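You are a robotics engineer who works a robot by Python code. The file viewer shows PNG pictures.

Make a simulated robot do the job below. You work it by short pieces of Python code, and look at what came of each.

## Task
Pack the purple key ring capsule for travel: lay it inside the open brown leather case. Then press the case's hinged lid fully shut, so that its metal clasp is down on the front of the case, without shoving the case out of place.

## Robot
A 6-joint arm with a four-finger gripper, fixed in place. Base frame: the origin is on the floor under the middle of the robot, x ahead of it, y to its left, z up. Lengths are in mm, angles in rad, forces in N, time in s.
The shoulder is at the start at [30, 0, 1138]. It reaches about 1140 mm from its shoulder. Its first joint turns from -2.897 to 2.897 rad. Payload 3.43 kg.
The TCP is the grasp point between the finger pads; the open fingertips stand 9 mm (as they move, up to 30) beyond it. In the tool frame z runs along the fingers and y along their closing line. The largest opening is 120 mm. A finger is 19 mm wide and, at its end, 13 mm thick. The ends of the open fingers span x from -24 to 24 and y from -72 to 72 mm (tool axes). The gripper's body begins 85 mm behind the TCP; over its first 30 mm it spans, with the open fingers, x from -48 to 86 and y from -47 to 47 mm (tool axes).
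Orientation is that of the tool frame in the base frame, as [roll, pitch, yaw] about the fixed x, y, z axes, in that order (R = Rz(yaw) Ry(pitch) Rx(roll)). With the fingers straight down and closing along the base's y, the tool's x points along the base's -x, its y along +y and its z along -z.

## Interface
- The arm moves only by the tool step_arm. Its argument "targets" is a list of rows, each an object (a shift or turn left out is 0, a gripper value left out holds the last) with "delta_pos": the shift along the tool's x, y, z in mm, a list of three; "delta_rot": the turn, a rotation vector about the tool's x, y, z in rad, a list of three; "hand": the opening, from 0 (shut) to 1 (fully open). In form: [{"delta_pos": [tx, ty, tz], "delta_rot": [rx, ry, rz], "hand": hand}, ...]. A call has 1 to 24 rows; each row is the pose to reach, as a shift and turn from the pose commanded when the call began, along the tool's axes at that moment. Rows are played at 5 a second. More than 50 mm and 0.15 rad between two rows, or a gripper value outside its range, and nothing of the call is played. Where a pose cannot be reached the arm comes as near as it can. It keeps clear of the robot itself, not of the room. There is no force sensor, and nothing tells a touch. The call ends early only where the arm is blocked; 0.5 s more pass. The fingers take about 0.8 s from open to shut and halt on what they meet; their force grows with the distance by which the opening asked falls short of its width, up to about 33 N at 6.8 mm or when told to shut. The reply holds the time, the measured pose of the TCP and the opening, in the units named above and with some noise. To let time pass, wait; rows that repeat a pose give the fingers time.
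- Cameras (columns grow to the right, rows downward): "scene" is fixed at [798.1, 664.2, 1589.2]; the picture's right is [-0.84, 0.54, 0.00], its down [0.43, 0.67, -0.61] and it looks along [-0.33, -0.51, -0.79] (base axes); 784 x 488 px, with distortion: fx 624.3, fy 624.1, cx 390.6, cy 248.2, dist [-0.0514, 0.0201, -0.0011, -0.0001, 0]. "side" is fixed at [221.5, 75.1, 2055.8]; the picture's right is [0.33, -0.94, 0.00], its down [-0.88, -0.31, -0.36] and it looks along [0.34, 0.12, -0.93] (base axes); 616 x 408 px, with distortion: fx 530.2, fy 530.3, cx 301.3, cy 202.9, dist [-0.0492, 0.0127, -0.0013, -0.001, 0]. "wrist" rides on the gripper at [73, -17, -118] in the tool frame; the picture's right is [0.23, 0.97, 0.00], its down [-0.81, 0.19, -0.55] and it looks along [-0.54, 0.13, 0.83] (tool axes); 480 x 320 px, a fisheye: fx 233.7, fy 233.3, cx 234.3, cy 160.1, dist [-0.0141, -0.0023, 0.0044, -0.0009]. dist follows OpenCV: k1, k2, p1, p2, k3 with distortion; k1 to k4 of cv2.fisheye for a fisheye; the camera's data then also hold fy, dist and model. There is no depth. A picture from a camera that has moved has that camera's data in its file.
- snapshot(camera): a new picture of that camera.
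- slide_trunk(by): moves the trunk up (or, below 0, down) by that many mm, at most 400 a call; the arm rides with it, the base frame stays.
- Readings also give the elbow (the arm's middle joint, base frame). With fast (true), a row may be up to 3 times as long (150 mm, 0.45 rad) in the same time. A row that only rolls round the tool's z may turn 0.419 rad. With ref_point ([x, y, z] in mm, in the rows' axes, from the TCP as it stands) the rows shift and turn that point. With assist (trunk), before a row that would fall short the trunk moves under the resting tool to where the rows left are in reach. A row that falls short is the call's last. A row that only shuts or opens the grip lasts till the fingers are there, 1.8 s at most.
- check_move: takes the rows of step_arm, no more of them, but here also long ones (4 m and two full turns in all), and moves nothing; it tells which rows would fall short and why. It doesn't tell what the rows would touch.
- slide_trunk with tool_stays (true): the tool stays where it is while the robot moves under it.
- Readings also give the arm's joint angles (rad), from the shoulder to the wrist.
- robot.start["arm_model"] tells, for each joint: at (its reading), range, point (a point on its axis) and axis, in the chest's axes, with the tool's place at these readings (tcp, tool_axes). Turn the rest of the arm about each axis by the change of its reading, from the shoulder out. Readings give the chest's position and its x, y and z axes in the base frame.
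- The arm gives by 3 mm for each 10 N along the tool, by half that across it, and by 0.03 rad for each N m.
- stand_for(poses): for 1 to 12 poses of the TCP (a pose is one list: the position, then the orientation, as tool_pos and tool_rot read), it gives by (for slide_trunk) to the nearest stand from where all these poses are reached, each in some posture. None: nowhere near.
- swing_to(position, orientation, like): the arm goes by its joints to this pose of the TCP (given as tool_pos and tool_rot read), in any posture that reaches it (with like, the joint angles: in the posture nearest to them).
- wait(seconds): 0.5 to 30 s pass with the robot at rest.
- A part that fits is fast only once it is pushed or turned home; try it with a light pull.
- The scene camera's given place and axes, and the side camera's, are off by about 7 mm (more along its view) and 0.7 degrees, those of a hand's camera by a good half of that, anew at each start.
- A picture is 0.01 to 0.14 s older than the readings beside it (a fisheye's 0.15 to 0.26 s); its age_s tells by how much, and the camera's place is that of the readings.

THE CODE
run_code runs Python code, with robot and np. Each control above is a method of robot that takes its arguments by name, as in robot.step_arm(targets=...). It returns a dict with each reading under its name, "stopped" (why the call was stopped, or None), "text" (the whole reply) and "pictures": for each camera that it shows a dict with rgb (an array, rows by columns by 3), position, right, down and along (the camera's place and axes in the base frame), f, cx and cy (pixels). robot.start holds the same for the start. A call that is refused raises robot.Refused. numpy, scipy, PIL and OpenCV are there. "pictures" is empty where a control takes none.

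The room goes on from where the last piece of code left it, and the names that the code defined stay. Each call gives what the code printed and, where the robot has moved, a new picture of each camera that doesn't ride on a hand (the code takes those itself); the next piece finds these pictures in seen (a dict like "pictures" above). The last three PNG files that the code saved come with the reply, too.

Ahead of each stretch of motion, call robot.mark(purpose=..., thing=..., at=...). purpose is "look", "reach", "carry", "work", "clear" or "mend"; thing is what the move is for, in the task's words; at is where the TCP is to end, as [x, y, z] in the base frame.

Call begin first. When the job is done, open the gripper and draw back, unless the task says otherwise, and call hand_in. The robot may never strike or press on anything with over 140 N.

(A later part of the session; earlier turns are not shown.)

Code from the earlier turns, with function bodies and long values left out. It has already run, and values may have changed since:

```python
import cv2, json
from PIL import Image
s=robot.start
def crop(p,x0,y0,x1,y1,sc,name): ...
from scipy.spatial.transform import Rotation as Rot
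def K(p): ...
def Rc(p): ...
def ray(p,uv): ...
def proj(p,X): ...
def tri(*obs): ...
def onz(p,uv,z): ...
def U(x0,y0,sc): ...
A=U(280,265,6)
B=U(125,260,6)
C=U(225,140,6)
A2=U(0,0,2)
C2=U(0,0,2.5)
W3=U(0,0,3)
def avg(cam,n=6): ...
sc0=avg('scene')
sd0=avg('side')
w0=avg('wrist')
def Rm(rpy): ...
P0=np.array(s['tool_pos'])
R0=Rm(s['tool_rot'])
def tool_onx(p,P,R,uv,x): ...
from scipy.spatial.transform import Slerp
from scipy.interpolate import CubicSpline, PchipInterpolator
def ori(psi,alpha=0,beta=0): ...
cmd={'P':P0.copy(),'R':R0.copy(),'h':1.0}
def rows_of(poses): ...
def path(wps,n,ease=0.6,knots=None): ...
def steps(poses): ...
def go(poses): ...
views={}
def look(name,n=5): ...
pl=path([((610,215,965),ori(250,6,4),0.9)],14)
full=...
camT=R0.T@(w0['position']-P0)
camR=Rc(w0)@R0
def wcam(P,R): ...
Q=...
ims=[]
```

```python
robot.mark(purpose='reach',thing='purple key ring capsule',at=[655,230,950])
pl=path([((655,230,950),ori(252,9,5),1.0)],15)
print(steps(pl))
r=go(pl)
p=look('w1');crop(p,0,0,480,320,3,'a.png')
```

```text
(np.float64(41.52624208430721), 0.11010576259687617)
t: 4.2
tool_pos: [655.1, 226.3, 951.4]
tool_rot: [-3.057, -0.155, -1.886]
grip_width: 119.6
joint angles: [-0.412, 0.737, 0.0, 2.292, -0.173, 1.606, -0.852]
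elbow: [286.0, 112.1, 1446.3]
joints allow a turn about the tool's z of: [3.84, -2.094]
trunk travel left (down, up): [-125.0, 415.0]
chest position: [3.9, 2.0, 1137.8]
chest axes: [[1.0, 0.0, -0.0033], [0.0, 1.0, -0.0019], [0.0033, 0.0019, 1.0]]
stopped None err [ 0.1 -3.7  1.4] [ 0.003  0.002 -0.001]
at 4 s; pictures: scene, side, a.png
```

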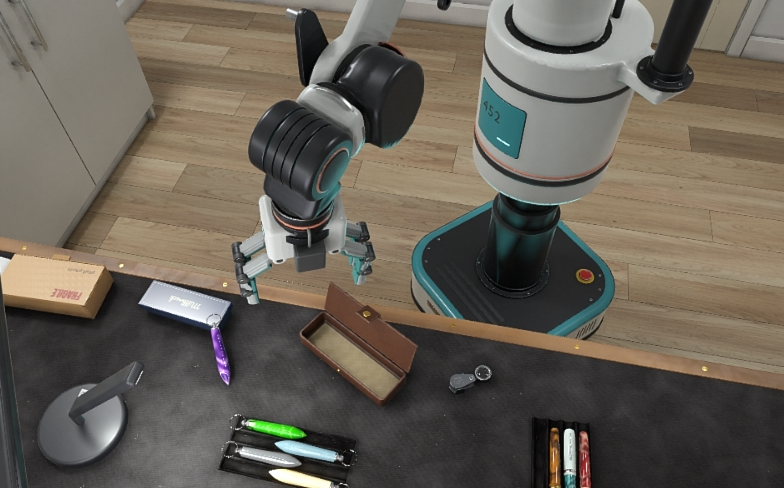

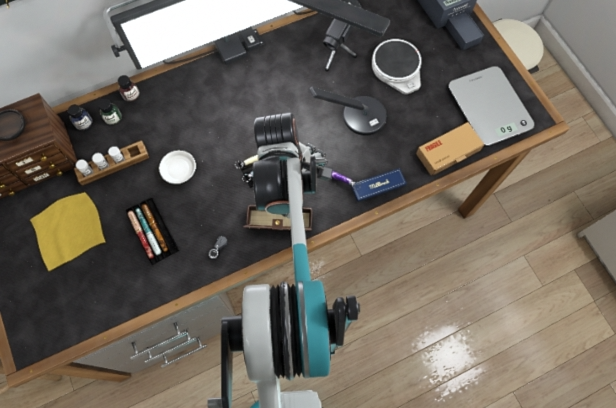

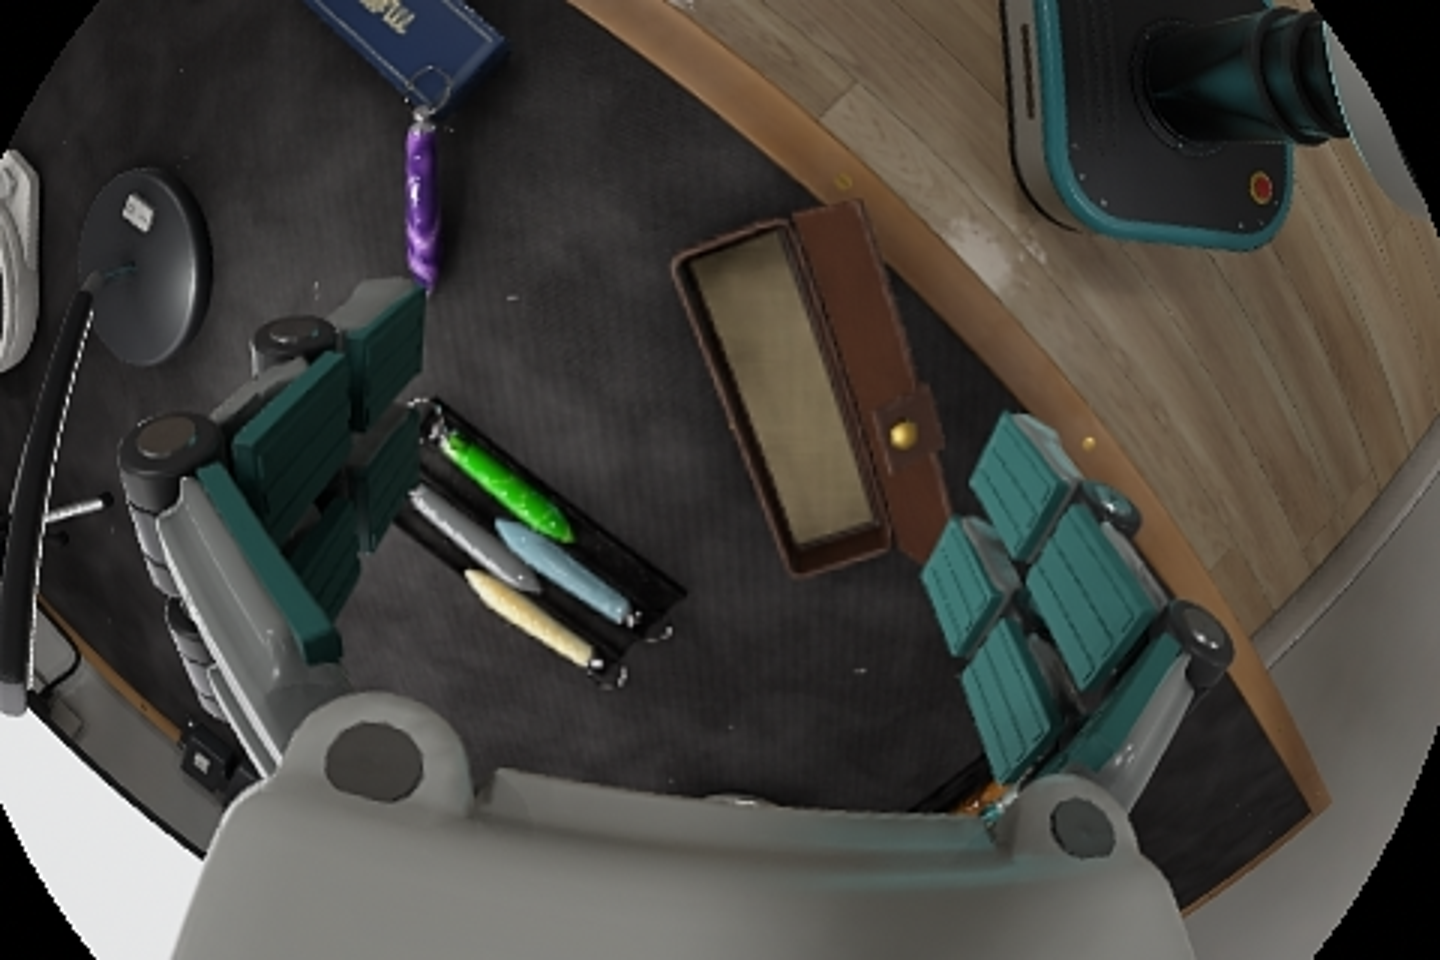

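```python
w1=views['w1'];sc1=avg('scene');sd1=avg('side')
crop(w1,210,55,330,200,7,'a.png');crop(w1,100,0,200,110,9,'b.png');crop(sc1,220,195,390,320,7,'c.png')
def pose_from_cam(p):
    R=Rc(p).T@np.linalg.inv(camR.T); u,_,vt=np.linalg.svd(R);R=u@vt
    return p['position']-R@camT,R
for i in range(4):
    q=robot.snapshot(camera='wrist')['pictures']['wrist'];print(q['position'],q['right'],q['along'])
P,R=pose_from_cam(w1);print(P,Rot.from_matrix(R).as_euler('xyz'))
```

```text
[ 644.1  172.3 1079.5] [-0.996  0.073 -0.045] [ 0.07   0.399 -0.914]
[ 644.1  172.3 1079.5] [-0.996  0.073 -0.045] [ 0.07   0.399 -0.914]
[ 644.1  172.3 1079.5] [-0.996  0.073 -0.045] [ 0.07   0.399 -0.914]
[ 644.1  172.3 1079.5] [-0.996  0.073 -0.045] [ 0.07   0.399 -0.914]
[653.099 224.984 951.163] [-3.057 -0.154 -1.885]
at 4 s; pictures: a.png, b.png, c.png
```

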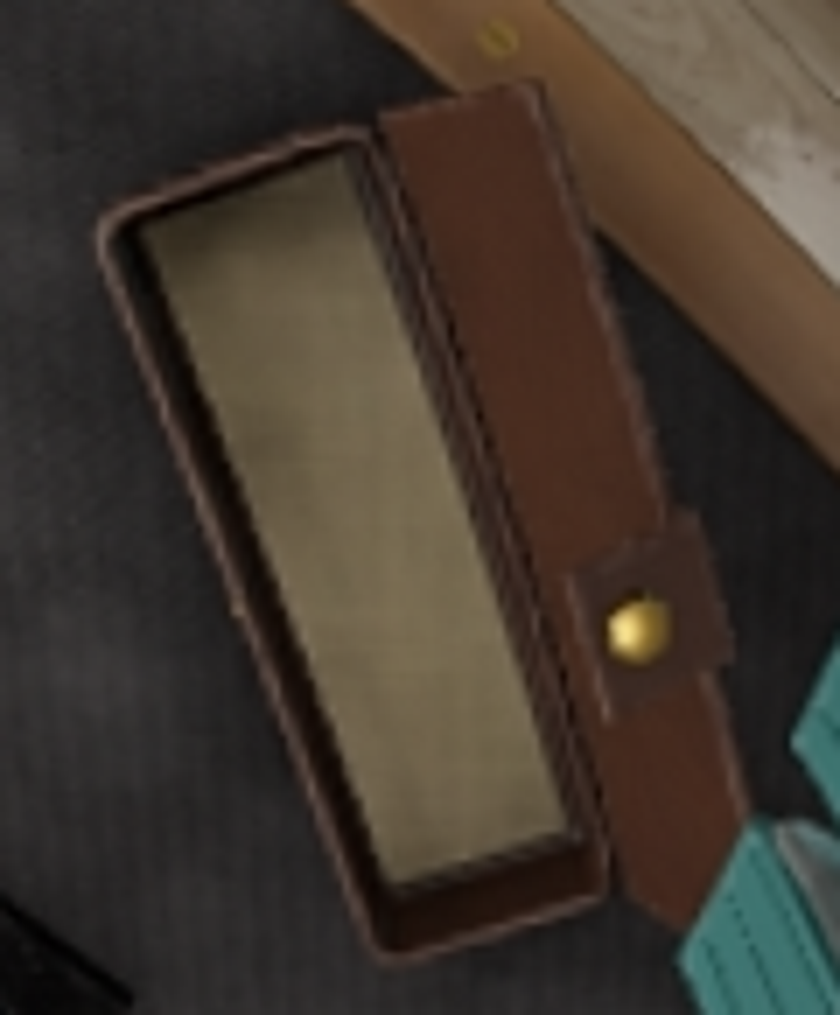

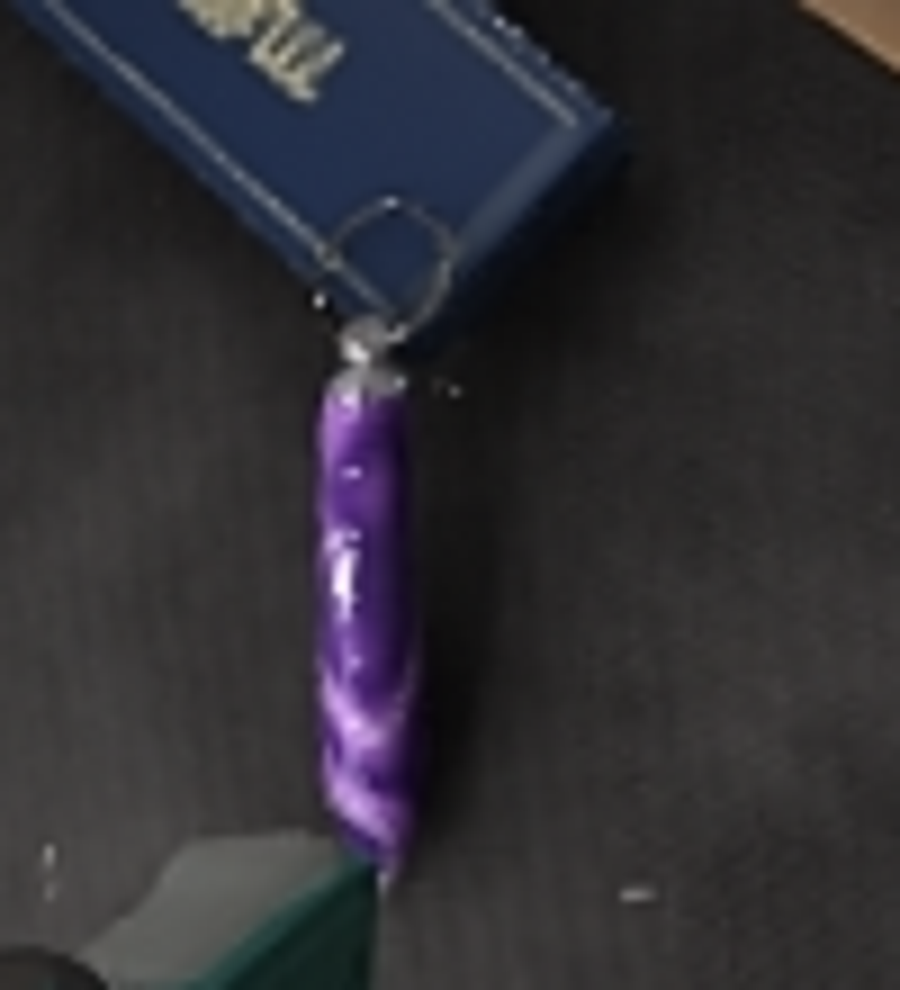

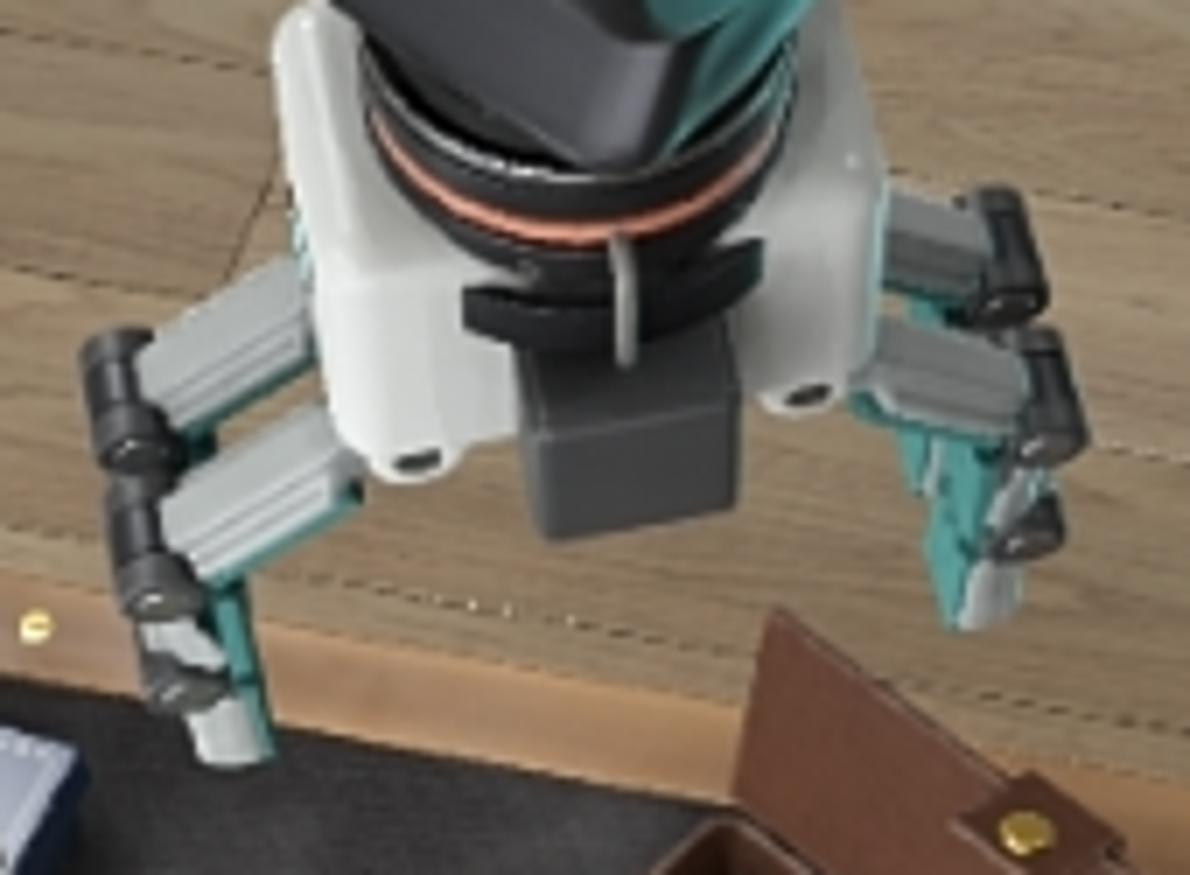

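```python
from scipy.optimize import least_squares
camT=np.array([72.7,-17.2,-117.9])
Wa=U(210,55,7);Wb=U(100,0,9);Sc=U(220,195,7);W0c=U(100,150,7);Sd=U(0,220,4);Fa=U(30,80,5);Fb=U(290,120,5);S0=U(580,0,6)
views['w0']=w0
obs={
'clasp':{'sc':A(519,294),'sd':C(315,493),'w1':Wa(638,632),'w0':W0c(476,567)},
'L1':{'sc':A(305,100),'sd':C(521,541),'w1':Wa(535,78),'w0':W0c(268,515)},
'L2':{'sc':A(826,485),'sd':C(110,519)},
'scrA':{'sc':B(600,146),'sd':C(908,436)},
'scrB':{'sd':C(527,613),'w1':Wa(498,38),'w0':W0c(300,350)},
'scrC':{'sc':A2(907,650),'w1':W3(1089,442),'w0':W0c(672,156),'sd':Sd(982,211)},
'scrD':{'sc':A2(1154,694),'sd':Sd(706,338),'w0':W3(800,403)},
'scr0':{'sc':A2(243,531),'sd':C2(1094,464)},
'dust1':{'w1':Wb(637,893),'sc':B(793,687)},
'tip':{'w1':Wb(385,888),'sc':B(620,750),'sd':C(594,184),'w0':W0c(388,663)},
'neck':{'w1':Wb(366,388),'sc':B(540,410)},
'ringfar':{'w1':Wb(392,202),'sc':B(537,324)},
'box3':{'w1':Wb(612,115),'sc':B(640,252),'sd':C(802,364)},
'box1':{'sc':B(80,262),'sd':C(1047,172)},'box2':{'sc':B(175,120),'sd':C(1087,262)},
'green':{'w1':W3(572,541),'sc':A2(612,871),'sd':C(275,200)},
'blue':{'w1':W3(497,522),'sc':A2(549,888),'sd':C(338,133)},
'cream':{'w1':W3(466,571),'sc':A2(538,944),'sd':C(293,68)},
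'grey':{'w1':W3(539,590),'sc':A2(604,929),'sd':C(230,132)},
'loupe':{'w0':W0c(930,268),'sc':A2(966,745),'sd':Sd(853,133)},
'estop':{'sc':A2(1170,551),'w1':W3(1261,187)},
'label':{'w1':W3(138,212),'sd':C2(933,305)},
'lamphead':{'sc':U(20,340,6)(695,195),'sd':C2(781,229),'w1':W3(12,708)},
}
tablepts=['dust1']
fing=[((24,-59.8,8.5),Fa(556,78)),((5,-59.8,8.5),Fa(555,215)),((-5,-59.8,8.5),Fa(548,283)),((-24,-59.8,8.5),Fa(548,405)),
((24,59.8,8.5),Fb(222,92)),((5,59.8,8.5),Fb(167,207)),((-5,59.8,8.5),Fb(135,268)),((-24,59.8,8.5),Fb(90,355))]
scf=[('w1',(-24,-59.8,8.5),Sc(276,757)),('w1',(-24,59.8,8.5),Sc(948,628)),('w0',(-24,-59.8,8.5),S0(150,570)),('w0',(-24,59.8,8.5),S0(586,905))]
def adj(p,d,R=np.eye(3)):
    q=dict(p);q['position']=p['position']+R@d[:3];M=Rc(p)@Rot.from_rotvec(R@d[3:6]/1000).as_matrix().T
    q['right'],q['down'],q['along']=M;return q
def cams_of(x,names):
    c={'sc':adj(sc0,x[0:6]),'sd':adj(sd0,x[6:12])}
    for n in names: c[n]=adj(views[n],x[12:18],pose_from_cam(views[n])[1])
    return c
def BA():
    global xb,cams,PT
    names=list(views);keys=list(obs);c0=cams_of(np.zeros(18),names)
    X0=np.array([tri(*[(c0[c],uv) for c,uv in obs[k].items()])[0] for k in keys])
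    def res(x,show=False):
        c=cams_of(x,names);X=x[18:].reshape(-1,3)
        r=[x[:18]/np.array([6,6,6,9,9,9]*2+[3,3,3,5,5,5])]
        for k,Xk in zip(keys,X):
            e={n:proj(c[n],Xk)[0]-uv for n,uv in obs[k].items()}
            r+=[v/0.5 for v in e.values()]
            if show: print(k,Xk.round(1),{n:v.round(1).tolist() for n,v in e.items()})
        P,R=pose_from_cam(views['w0'])
        for t,uv in fing:
            e=proj(c['w0'],P+R@np.array(t))[0]-uv;r.append(e/1.5)
            if show: print('fing',t,e)
        for n,t,uv in scf:
            P,R=pose_from_cam(views[n]);e=proj(c['sc'],P+R@np.array(t))[0]-uv;r.append(e/0.8)
            if show: print('scf',n,t,e)
        return np.concatenate(r)
    o=least_squares(res,np.r_[np.zeros(18),X0.ravel()],loss='soft_l1',f_scale=1.5)
    xb=o.x[:18];cams=cams_of(xb,names);PT=dict(zip(keys,o.x[18:].reshape(-1,3)));res(o.x,True);print(xb.reshape(3,6))
BA()
```

```text
clasp [590.5 260.1 847.1] {'sc': [0.0, -0.2], 'sd': [0.1, 0.0], 'w1': [-0.2, 0.1], 'w0': [0.2, -0.2]}
L1 [602.4 177.8 835. ] {'sc': [-0.4, -0.1], 'sd': [-0.4, -0.0], 'w1': [0.0, 0.3], 'w0': [-0.7, -0.5]}
L2 [556.2 335.5 836.5] {'sc': [0.2, 0.0], 'sd': [0.3, -0.1]}
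scrA [727.3  40.4 760.5] {'sc': [0.0, 0.0], 'sd': [0.0, -0.0]}
scrB [596.2 170.6 758.8] {'sd': [-0.2, 0.3], 'w1': [-0.1, -0.2], 'w0': [0.2, 0.3]}
scrC [465.8 301.7 759.5] {'sc': [0.1, -0.0], 'w1': [-0.2, 0.4], 'w0': [-0.3, -0.2], 'sd': [0.4, 0.1]}
scrD [335.2 433.  758.2] {'sc': [-0.0, 0.0], 'sd': [-0.1, 0.1], 'w0': [-0.1, 0.0]}
scr0 [857.2 -92.6 757.5] {'sc': [0.1, 0.0], 'sd': [0.1, -0.1]}
dust1 [752.1 212.4 758.8] {'w1': [-0.2, -0.1], 'sc': [0.2, 0.0]}
tip [794.5 205.8 761.2] {'w1': [-0.2, 0.1], 'sc': [0.1, -0.1], 'sd': [0.3, 0.2], 'w0': [0.5, -0.0]}
neck [773.7 128.3 790.3] {'w1': [-0.4, -0.2], 'sc': [0.4, 0.2]}
ringfar [766.1 102.2 789.5] {'w1': [0.7, 0.4], 'sc': [-1.1, -0.3]}
box3 [734.4  94.3 784.3] {'w1': [0.3, -0.1], 'sc': [-0.3, 0.0], 'sd': [-0.3, -0.2]}
box1 [856.4  18.5 785. ] {'sc': [0.0, 0.0], 'sd': [0.0, -0.0]}
box2 [820.3  -9.5 786.2] {'sc': [0.0, 0.0], 'sd': [0.0, -0.0]}
green [737.1 336.3 770.4] {'w1': [0.4, -0.0], 'sc': [-0.1, 0.0], 'sd': [0.1, -0.3]}
blue [777.3 323.5 769.1] {'w1': [-0.5, -0.5], 'sc': [0.4, -0.1], 'sd': [-0.6, -0.4]}
cream [800.9 353.  769.4] {'w1': [0.3, -0.2], 'sc': [-0.2, -0.1], 'sd': [-0.3, -0.4]}
grey [760.7 367.1 768.5] {'w1': [0.7, 0.2], 'sc': [-0.7, 0.0], 'sd': [-0.0, 0.2]}
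loupe [482.6 393.9 773.1] {'w0': [-0.1, 0.1], 'sc': [0.2, 0.1], 'sd': [0.2, 0.0]}
estop [-142.1  128.5  206.1] {'sc': [-0.0, 0.0], 'w1': [0.1, -0.0]}
label [969.8 122.3 779. ] {'w1': [-0.1, 0.4], 'sd': [0.6, 0.5]}
lamphead [871.4 272.3 996.9] {'sc': [0.2, 0.2], 'sd': [-0.2, 0.2], 'w1': [-0.6, -0.1]}
fing (24, -59.8, 8.5) [ 0.79  -0.951]
fing (5, -59.8, 8.5) [-0.56   0.842]
fing (-5, -59.8, 8.5) [0.456 1.354]
fing (-24, -59.8, 8.5) [0.345 1.293]
fing (24, 59.8, 8.5) [ 0.484 -2.456]
fing (5, 59.8, 8.5) [-0.011 -1.091]
fing (-5, 59.8, 8.5) [ 0.522 -1.476]
fing (-24, 59.8, 8.5) [-1.106  1.597]
scf w1 (-24, -59.8, 8.5) [ 0.346 -0.146]
scf w1 (-24, 59.8, 8.5) [-0.023  0.316]
scf w0 (-24, -59.8, 8.5) [-0.009  0.921]
scf w0 (-24, 59.8, 8.5) [-0.02 -0.57]
[[ -0.989   1.16   -7.641  -8.602 -14.348   0.819]
 [ -2.132  -0.871  -0.853  -5.615   0.239  -1.644]
 [ -1.547   0.759   3.107  -1.472  -0.636   3.651]]
at 4 s; pictures: none, as the robot has not moved
```

```python
cs,cw,cd=cams['sc'],cams['w1'],cams['sd']
for k,(a,b) in {'floor back -y':(A(272,347),Wa(343,155)),'hinge -y':(A(268,268),Wa(382,118)),'hinge +y':(A(772,648),Wa(628,900)),'rim F-y':(A(122,412),Wa(101,228)),'rim F+y':(A(610,815),Wa(383,960)),'rim B-y':(A(258,282),Wa(362,130)),'rim B+y':(A(752,662),Wa(603,893)),
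 'tab1':(A(455,285),Wa(566,572)),'tab2':(A(533,347),Wa(610,722)),'tab3':(A(523,238),Wa(696,510)),'tab4':(A(605,300),Wa(735,660))}.items(): print(k,*tri((cs,a),(cw,b)))
for z in (762,765):
  print([onz(cw,Wa(*uv),z).round(1) for uv in [(145,232),(343,155),(567,832),(393,887)]])
```

```text
floor back -y [627.383 192.5   762.21 ] [0.1, 0.1]
hinge -y [621.474 184.774 784.51 ] [0.2, 0.2]
hinge +y [575.36  341.794 786.772] [0.4, 0.4]
rim F-y [671.902 201.477 784.878] [0.0, 0.0]
rim F+y [627.345 354.781 783.051] [0.5, 0.5]
rim B-y [625.276 186.75  784.033] [0.4, 0.4]
rim B+y [580.382 341.169 784.238] [0.3, 0.3]
tab1 [601.603 250.074 846.864] [0.1, 0.1]
tab2 [594.971 274.388 847.63 ] [0.5, 0.5]
tab3 [579.605 243.446 839.223] [0.1, 0.1]
tab4 [572.457 268.449 839.419] [0.3, 0.3]
[array([665.8, 205.1, 762. ]), array([627.3, 192.5, 762. ]), array([584.6, 338. , 762. ]), array([623.1, 349.2, 762. ])]
[array([665.6, 204.8, 765. ]), array([627.4, 192.4, 765. ]), array([585.2, 336.4, 765. ]), array([623.3, 347.5, 765. ])]
at 4 s; pictures: none, as the robot has not moved
```

```python
from PIL import ImageDraw
case=dict(c=np.array([626.2,271.0,0]),ang=106.3,L=164,W=53,rim=784.5,t=3.3,floor=762,lid=54,open=110)
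def caxes():
    a=np.radians(case['ang']);return np.array([np.cos(a),np.sin(a),0]),np.array([np.sin(a),-np.cos(a),0])
def CP(l,f,z):
    el,ef=caxes();return case['c']+l*el+f*ef+np.array([0,0,z])
def toC(X):
    el,ef=caxes();d=np.array(X)-case['c'];return np.array([d@el,d@ef,d[2]])
def case_lines():
    L,W,t=case['L']/2,case['W']/2,case['t'];out=[]
    for l,w,z in((L,W,case['rim']),(L-t,W-t,case['rim'])):
        out.append([CP(l,w,z),CP(l,-w,z),CP(-l,-w,z),CP(-l,w,z),CP(l,w,z)])
    a=np.radians(case['open']);f=-W+case['lid']*np.cos(a);z=case['rim']+case['lid']*np.sin(a)
    out.append([CP(L,-W,case['rim']),CP(L,f,z),CP(-L,f,z),CP(-L,-W,case['rim'])])
    return out
def overlay(p,box,sc,lines,name,pts=()):
    x0,y0,x1,y1=box
    im=Image.fromarray(p['rgb']).crop(box).resize((int((x1-x0)*sc),int((y1-y0)*sc)),Image.BICUBIC);d=ImageDraw.Draw(im)
    T=lambda X:[((u+.5-x0)*sc,(v+.5-y0)*sc) for u,v in proj(p,X)]
    for ln in lines:
        ln=np.array(ln);X=np.vstack([np.linspace(a,b,12) for a,b in zip(ln,ln[1:])]);d.line(T(X),fill=(0,255,255),width=1)
    for X in pts:
        u,v=T(X)[0];d.ellipse((u-3,v-3,u+3,v+3),outline=(255,255,0))
    im.save(name)
overlay(cw,(210,55,330,200),7,case_lines(),'a.png');overlay(cs,(280,265,440,425),6,case_lines(),'b.png')
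for k in('clasp','L1','L2'):print(k,toC(PT[k]))
for X in ([601.6,250.1,846.9],[595,274.4,847.6],[579.6,243.4,839.2],[572.5,268.4,839.4]):print(toC(X))
ax=PT['neck']-PT['tip'];Lc=np.linalg.norm(ax);ax/=Lc
print(Lc,ax,np.degrees(np.arctan2(ax[1],ax[0]))%360,np.degrees(np.arcsin(ax[2])))
crop(cs,195,305,245,395,12,'c.png')
```

```text
clasp [ -0.393 -37.351 847.096]
L1 [-82.764 -48.982 834.993]
L2 [ 81.515 -49.055 836.458]
[-13.156 -29.477 846.9  ]
[ 12.02  -28.992 847.6  ]
[-13.412 -52.473 839.2  ]
[ 12.576 -52.271 839.4  ]
85.36621573704888 [-0.243 -0.908  0.342] 254.98584728573053 19.971429539067152
at 4 s; pictures: a.png, b.png, c.png
```

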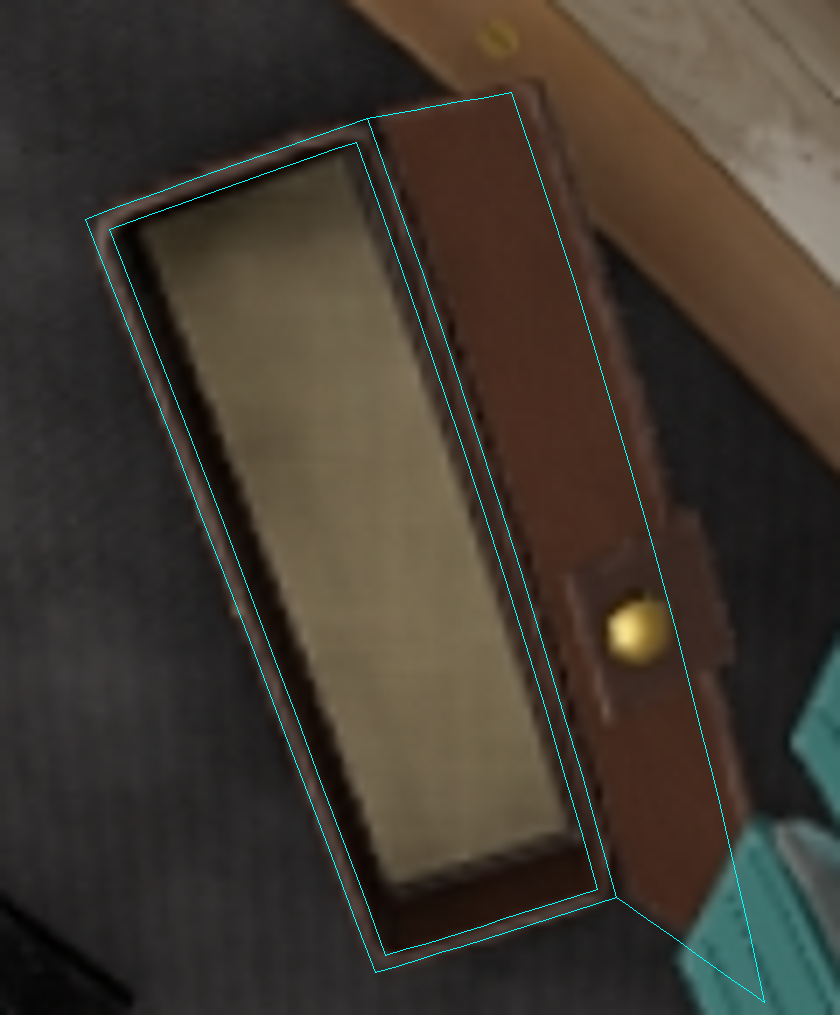

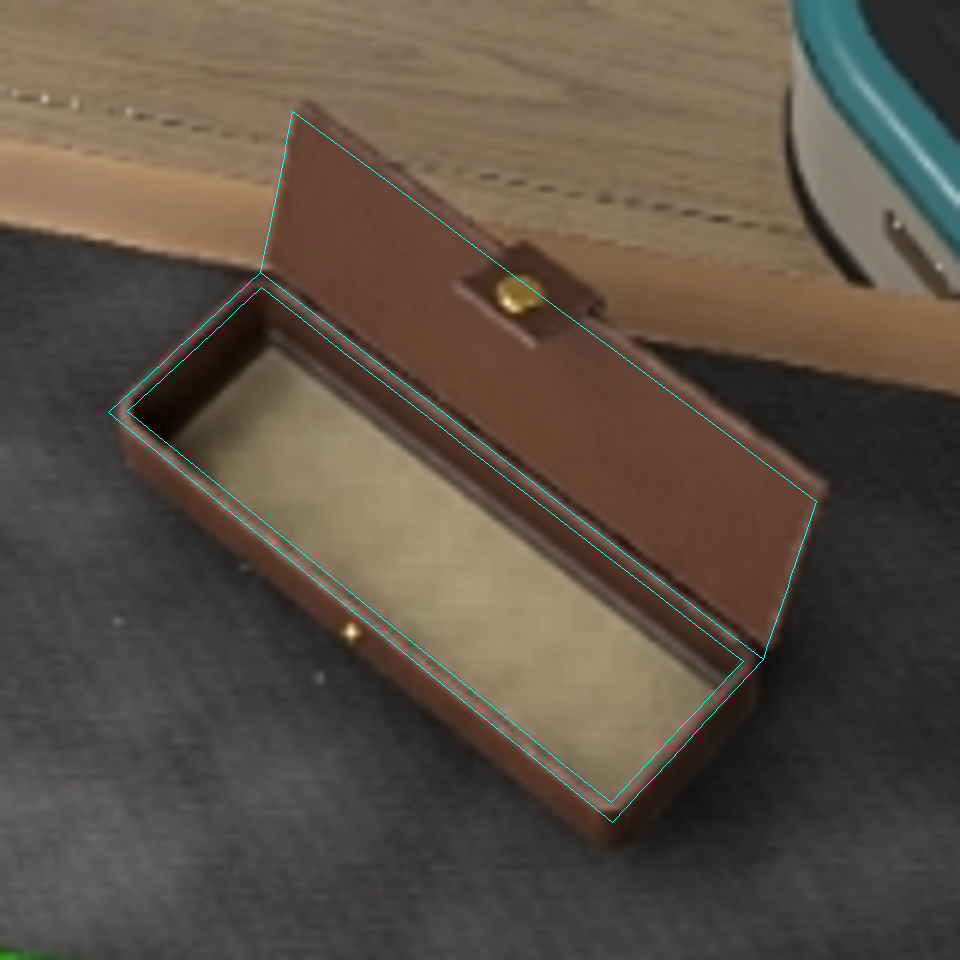

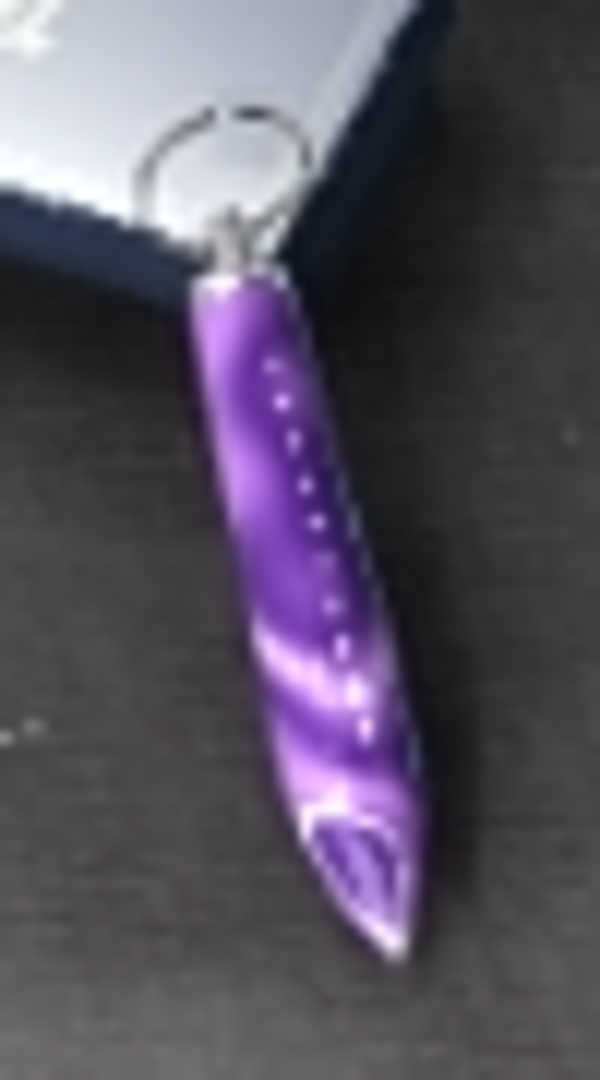

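```python
Pw,Rw=pose_from_cam(views['w0'])
for nm,F,l in(('L',Fa,[(556,78),(520,63),(455,72),(440,100),(402,135),(435,152),(340,152),(272,172)]),('R',Fb,[(222,92),(262,90),(310,118),(322,150),(355,195),(335,210),(400,235),(452,262)])):
    print(nm,[tool_onx(cams['w0'],Pw,Rw,F(*uv),23.5)[1:].round(1).tolist() for uv in l])
def sync(n):
    P,R=pose_from_cam(views[n]);print('sync',P-cmd['P'],Rot.from_matrix(R@cmd['R'].T).as_rotvec());cmd['P'],cmd['R']=P,R
sync('w1')
Rg=ori(255,20,5);G=PT['tip']+52*ax
pre=G-Rg[:,2]*70
print(G,pre)
pl=path([((735,203,897),ori(254,16,5),0.45),(pre,Rg,0.31)],8)
print(steps(pl),[p[0].round() for p in pl])
robot.mark(purpose='reach',thing='purple key ring capsule',at=[float(v) for v in pre])
r=go(pl)
p=look('w2');crop(p,0,0,480,320,3,'a.png')
```

```text
L [[-60.1, 8.1], [-66.0, 11.2], [-72.0, 5.4], [-69.8, -3.4], [-69.3, -13.7], [-64.0, -16.4], [-73.4, -19.6], [-77.8, -26.0]]
R [[58.3, 5.4], [66.7, 9.9], [72.3, 4.9], [69.5, -4.2], [69.2, -14.3], [63.4, -19.3], [72.2, -21.4], [78.6, -24.8]]
sync [-1.18  -4.482  0.834] [0.004 0.002 0.   ]
[781.873 158.602 778.951] [782.153 183.219 844.479]
(np.float64(27.521833694540867), 0.03615793586234129) [array([666., 223., 945.]), array([683., 218., 935.]), array([704., 213., 921.]), array([725., 206., 905.]), array([745., 199., 888.]), array([762., 193., 870.]), array([774., 187., 855.]), array([782., 183., 844.])]
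t: 6.3
tool_pos: [783.3, 183.0, 843.4]
tool_rot: [-3.058, -0.351, -1.835]
grip_width: 37.2
joint angles: [-0.342, 1.175, 0.0, 2.192, -0.339, 1.691, -1.0]
elbow: [390.8, 125.9, 1297.2]
joints allow a turn about the tool's z of: [4.014, -1.92]
trunk travel left (down, up): [-125.0, 415.0]
chest position: [5.6, 1.8, 1137.9]
chest axes: [[1.0, 0.0, -0.0042], [0.0, 1.0, -0.0019], [0.0042, 0.0019, 1.0]]
stopped None err [ 1.147 -0.219 -1.079] [-0.001  0.004 -0.004]
at 6 s; pictures: scene, side, a.png
```

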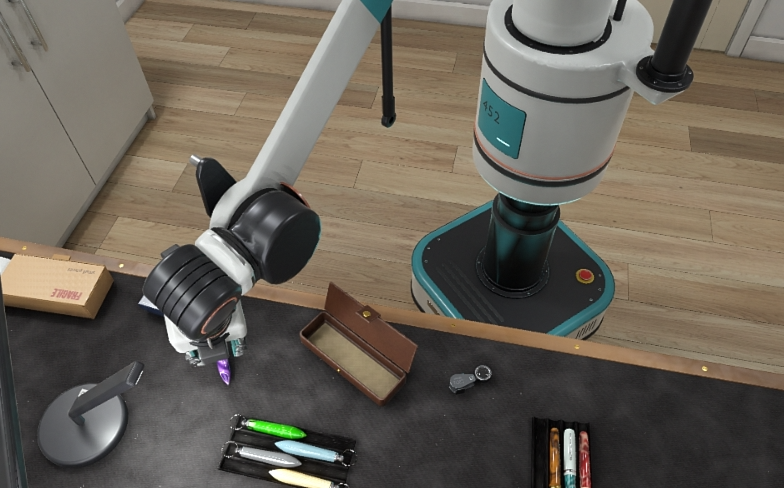

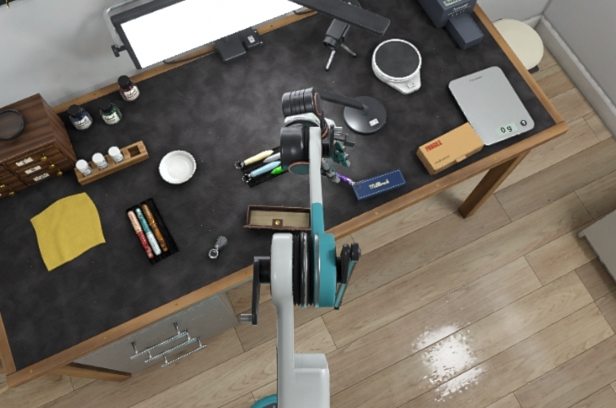

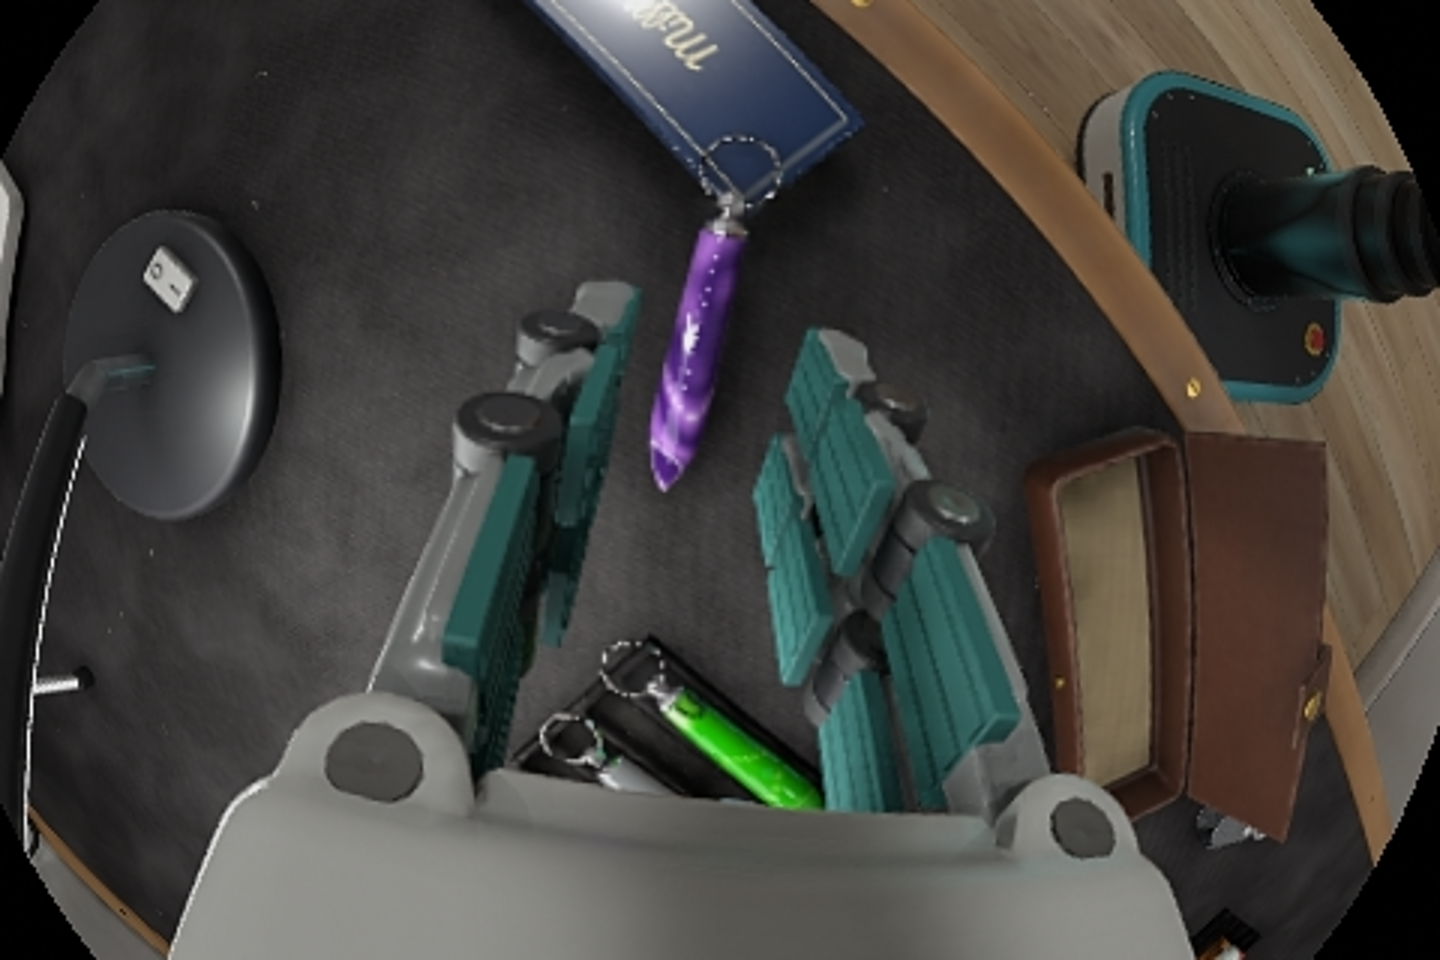

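```python
w2=views['w2']
crop(w2,165,35,315,185,7,'a.png');crop(w2,330,110,460,290,6,'b.png')
sc2=avg('scene');crop(sc2,140,290,270,400,8,'c.png')
print(pose_from_cam(w2)[0])
```

```text
[782.847 182.143 842.453]
at 6 s; pictures: a.png, b.png, c.png
```

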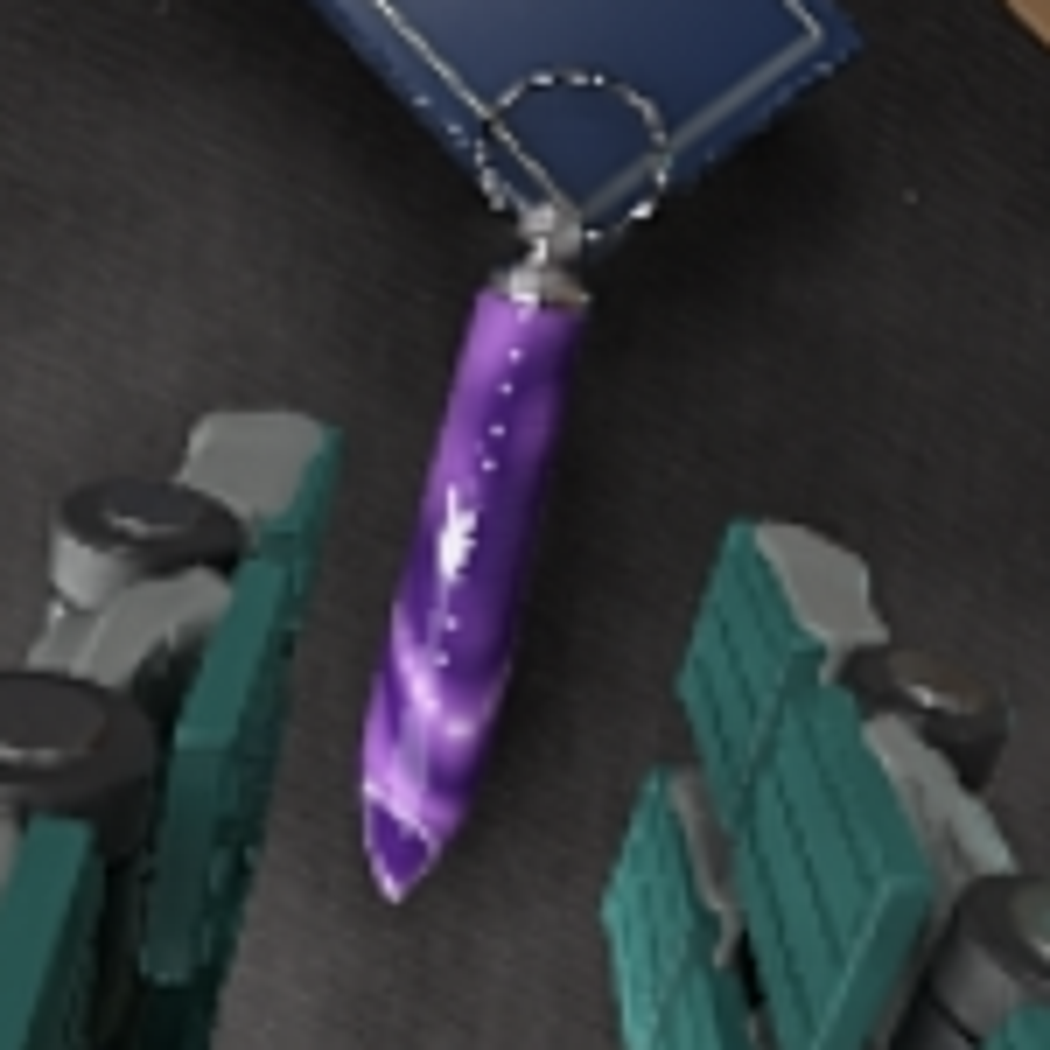

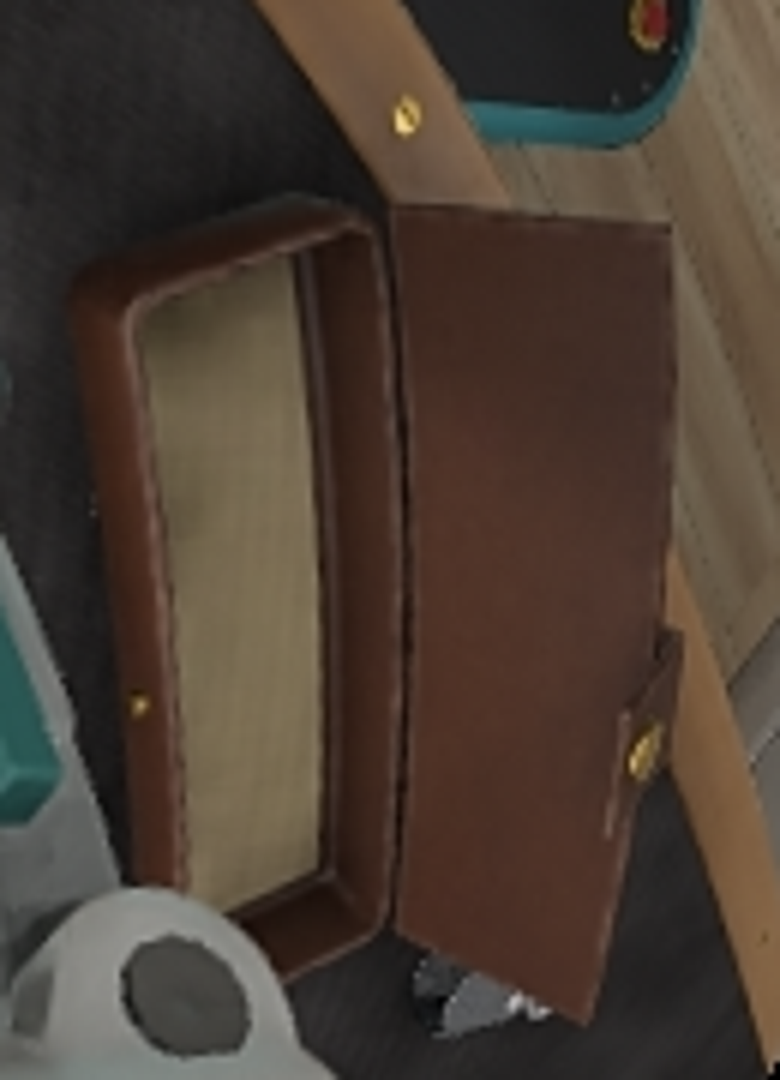

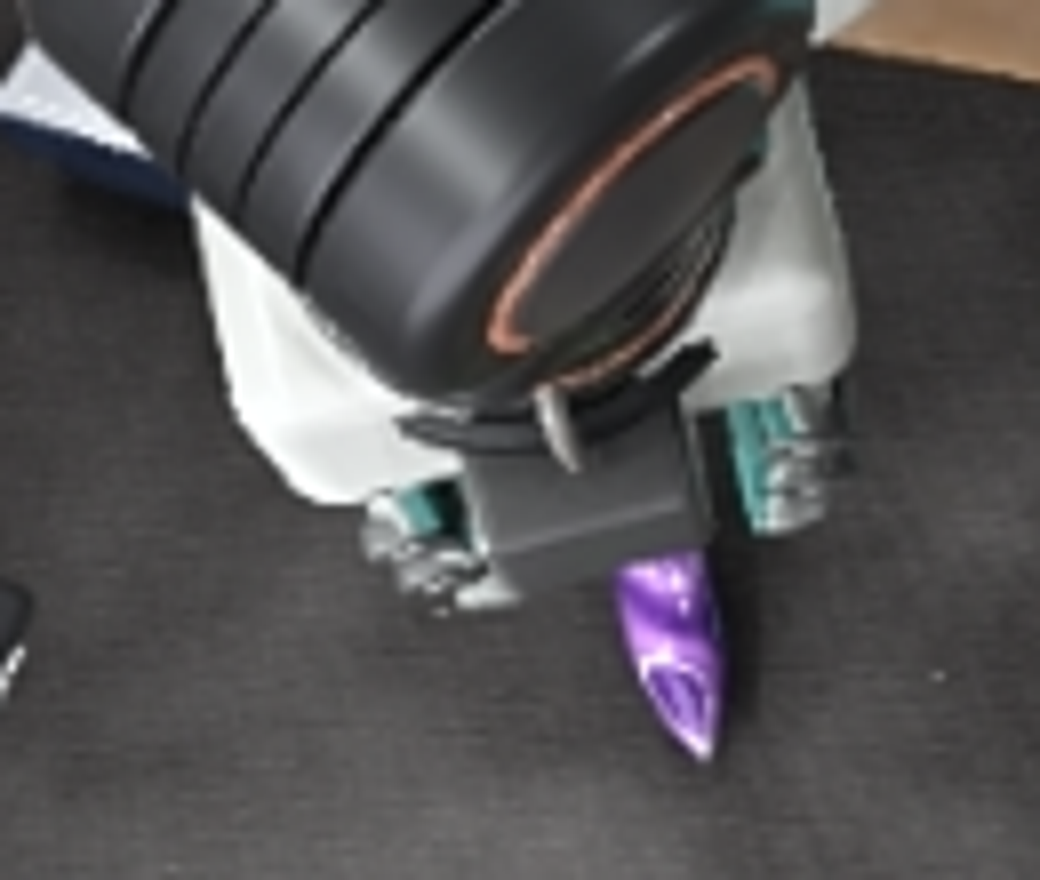

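```python
Xa=U(165,35,7);Xb=U(330,110,6)
for k,uv in {'tip':Xa(393,903),'neck':Xa(533,300),'ringfar':Xa(578,76),'box3':Xa(862,42),'clasp':Xb(645,755),'L1':Xb(672,226),'L2':Xb(586,1025),'scrB':Xb(406,116),'estop':W3(1315,338),'label':W3(171,280)}.items(): obs[k]['w2']=uv
obs['stud']={'sc':A(350,632),'w2':Xb(139,705)}
obs['hingeM']={'sc':A(268,268),'w1':Wa(382,118),'w2':Xb(391,205)}
obs['hingeP']={'sc':A(772,648),'w1':Wa(628,900),'w2':Xb(398,935)}
obs['floorP']={'w1':Wa(567,832),'w2':Xb(320,868)}
obs['tab1']={'sc':A(455,285),'w1':Wa(566,572),'w2':Xb(623,712)}
obs['tab3']={'sc':A(523,238),'w1':Wa(696,510),'w2':Xb(682,630)}
obs['dust2']={'w2':W3(263,74),'w1':W3(182,70)}
BA()
P2,R2=pose_from_cam(w2);c2=cams['w2']
for k in('tip','neck','ringfar'):print(k,R2.T@(PT[k]-P2))
for k in('clasp','L1','L2','stud','hingeM','hingeP','floorP','tab1','tab3'):print(k,toC(PT[k]))
def tool_ony(p,P,R,uv,y):
    o,d=ray(p,uv);o=R.T@(o-P);d=R.T@d
    return o+d*(y-o[1])/d[1]
print('pad tips',[tool_onx(c2,P2,R2,Xa(*uv),x).round(1) for uv,x in(((342,430),24),((730,523),24),((678,688),5),((657,770),-5),((603,910),-24))])
print('pad tips y',[tool_ony(c2,P2,R2,Xa(*uv),18.6).round(1) for uv in((730,523),(678,688),(657,770),(603,910))])
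print('outline',[tool_onx(c2,P2,R2,Xa(*uv),23.5).round(1) for uv in((300,413),(205,413),(188,435),(183,470),(52,520),(800,523),(862,560),(870,600),(888,640),(1008,715))])
```

```text
clasp [590.8 260.2 844.3] {'sc': [0.1, -0.0], 'sd': [0.1, 0.2], 'w1': [-0.9, 0.3], 'w0': [0.1, -1.0], 'w2': [0.5, -0.0]}
L1 [603.  177.5 833.2] {'sc': [-0.4, -0.4], 'sd': [-0.3, 0.1], 'w1': [-0.2, 0.9], 'w0': [-1.0, -1.1], 'w2': [0.0, -0.1]}
L2 [556.4 335.9 833.7] {'sc': [0.0, 0.4], 'sd': [0.3, -0.1], 'w2': [0.4, -0.0]}
scrA [729.4  40.2 757.8] {'sc': [0.0, 0.0], 'sd': [0.0, -0.0]}
scrB [597.3 170.1 756.4] {'sd': [-0.0, 0.3], 'w1': [-0.6, 0.3], 'w0': [0.1, -0.2], 'w2': [0.3, -0.2]}
scrC [465.6 301.5 757.6] {'sc': [0.1, -0.3], 'w1': [-0.6, 1.1], 'w0': [-0.3, -0.5], 'sd': [0.4, 0.1]}
scrD [334.3 433.  756.5] {'sc': [-0.1, -0.1], 'sd': [-0.1, -0.1], 'w0': [0.1, -0.1]}
scr0 [860.5 -93.  754.6] {'sc': [0.1, 0.0], 'sd': [0.2, -0.2]}
dust1 [753.6 212.6 755.6] {'w1': [-0.1, -0.0], 'sc': [0.1, 0.0]}
tip [796.2 206.4 758.9] {'w1': [-0.1, 0.3], 'sc': [-0.0, -0.2], 'sd': [0.4, 0.1], 'w0': [0.3, -0.4], 'w2': [-0.1, -0.0]}
neck [776.5 128.6 787. ] {'w1': [-0.4, 0.5], 'sc': [0.1, 0.7], 'w2': [0.4, -0.6]}
ringfar [770.4 100.7 784.1] {'w1': [0.1, 0.6], 'sc': [-2.5, 0.6], 'w2': [0.6, -0.4]}
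box3 [736.2  94.3 781.8] {'w1': [0.5, 0.7], 'sc': [-0.2, 0.0], 'sd': [-0.3, -0.2], 'w2': [-0.0, -0.5]}
box1 [859.2  18.6 782.4] {'sc': [0.0, 0.0], 'sd': [0.0, -0.0]}
box2 [823.   -9.7 783.7] {'sc': [0.0, 0.0], 'sd': [0.1, -0.1]}
green [737.8 337.4 767.7] {'w1': [0.3, -0.0], 'sc': [-0.1, 0.0], 'sd': [0.1, -0.2]}
blue [778.4 324.7 766.5] {'w1': [-0.5, -0.5], 'sc': [0.4, -0.1], 'sd': [-0.6, -0.4]}
cream [801.9 354.4 766.8] {'w1': [0.3, -0.2], 'sc': [-0.2, -0.1], 'sd': [-0.4, -0.4]}
grey [761.5 368.4 765.9] {'w1': [0.7, 0.2], 'sc': [-0.7, 0.0], 'sd': [-0.1, 0.2]}
loupe [482.3 394.4 771.5] {'w0': [-0.0, -0.0], 'sc': [0.1, 0.0], 'sd': [0.1, -0.1]}
estop [-148.2  122.6  193.8] {'sc': [0.0, -0.1], 'w1': [-0.1, 0.0], 'w2': [-0.1, 0.1]}
label [968.7 123.3 779.6] {'w1': [0.6, 0.2], 'sd': [0.3, 1.1], 'w2': [-0.6, 0.1]}
lamphead [872.7 273.8 996.3] {'sc': [0.2, 0.1], 'sd': [-0.2, 0.1], 'w1': [-0.3, -0.1]}
stud [653.4 278.5 770.9] {'sc': [-0.0, 0.1], 'w2': [0.1, -0.0]}
hingeM [621.8 183.8 781.9] {'sc': [0.2, -0.7], 'w1': [-0.1, -0.1], 'w2': [-0.4, 0.2]}
hingeP [574.8 342.  783.6] {'sc': [-0.0, 0.0], 'w1': [0.1, -0.1], 'w2': [-0.0, 0.1]}
floorP [583.8 337.8 758.9] {'w1': [0.1, -0.2], 'w2': [-0.1, 0.2]}
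tab1 [601.7 250.2 844. ] {'sc': [0.3, 0.1], 'w1': [-0.4, 0.3], 'w2': [0.3, -0.3]}
tab3 [579.4 243.3 835.8] {'sc': [0.3, 0.1], 'w1': [-0.5, 0.0], 'w2': [0.4, -0.2]}
dust2 [947.2  43.6 753.6] {'w2': [-0.1, -0.2], 'w1': [0.3, 0.2]}
fing (24, -59.8, 8.5) [ 1.328 -0.487]
fing (5, -59.8, 8.5) [-0.181  1.271]
fing (-5, -59.8, 8.5) [0.756 1.759]
fing (-24, -59.8, 8.5) [0.507 1.646]
fing (24, 59.8, 8.5) [ 0.725 -0.918]
fing (5, 59.8, 8.5) [0.071 0.327]
fing (-5, 59.8, 8.5) [ 0.529 -0.123]
fing (-24, 59.8, 8.5) [-1.226  2.829]
scf w1 (-24, -59.8, 8.5) [ 0.626 -1.453]
scf w1 (-24, 59.8, 8.5) [ 0.006 -0.607]
scf w0 (-24, -59.8, 8.5) [0.281 1.105]
scf w0 (-24, 59.8, 8.5) [-0.156 -0.182]
[[ -2.674   3.346  -5.624  -7.496 -15.84    5.436]
 [ -2.61   -1.302   1.648  -6.61    0.035   1.665]
 [ -1.136   0.505   3.312   1.521  -0.569  -1.349]]
tip [-53.916  -0.579  69.638]
neck [31.153 -1.656 70.824]
ringfar [56.92  -1.991 83.375]
clasp [ -0.39  -37.043 844.297]
L1 [-83.208 -48.54  833.221]
L2 [ 81.934 -48.783 833.651]
stud [ -0.451  28.254 770.913]
hingeM [-82.422 -28.732 781.862]
hingeP [ 82.572 -29.437 783.587]
floorP [ 76.054 -21.918 758.872]
tab1 [-13.053 -29.344 843.974]
tab3 [-13.461 -52.67  835.792]
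pad tips [array([ 24. , -19.2,  28.9]), array([24. , 17.5, 27.3]), array([ 5. , 18.3, 29.9]), array([-5. , 19.1, 30.8]), array([-24. ,  18.6,  32.1])]
pad tips y [array([22.5, 18.6, 31.7]), array([ 4.4, 18.6, 31.2]), array([-4. , 18.6, 28.8]), array([-23.9,  18.6,  31.9])]
outline [array([ 23.5, -23.5,  32.9]), array([ 23.5, -31.8,  27.6]), array([ 23.5, -32.2,  20.8]), array([ 23.5, -31.1,  12. ]), array([ 23.5, -38.5,  -3.3]), array([23.5, 25.9, 34.1]), array([23.5, 31.1, 27.8]), array([23.5, 29.6, 17.4]), array([23.5, 29.4,  8.9]), array([23.5, 38. , -0.7])]
at 6 s; pictures: none, as the robot has not moved
```

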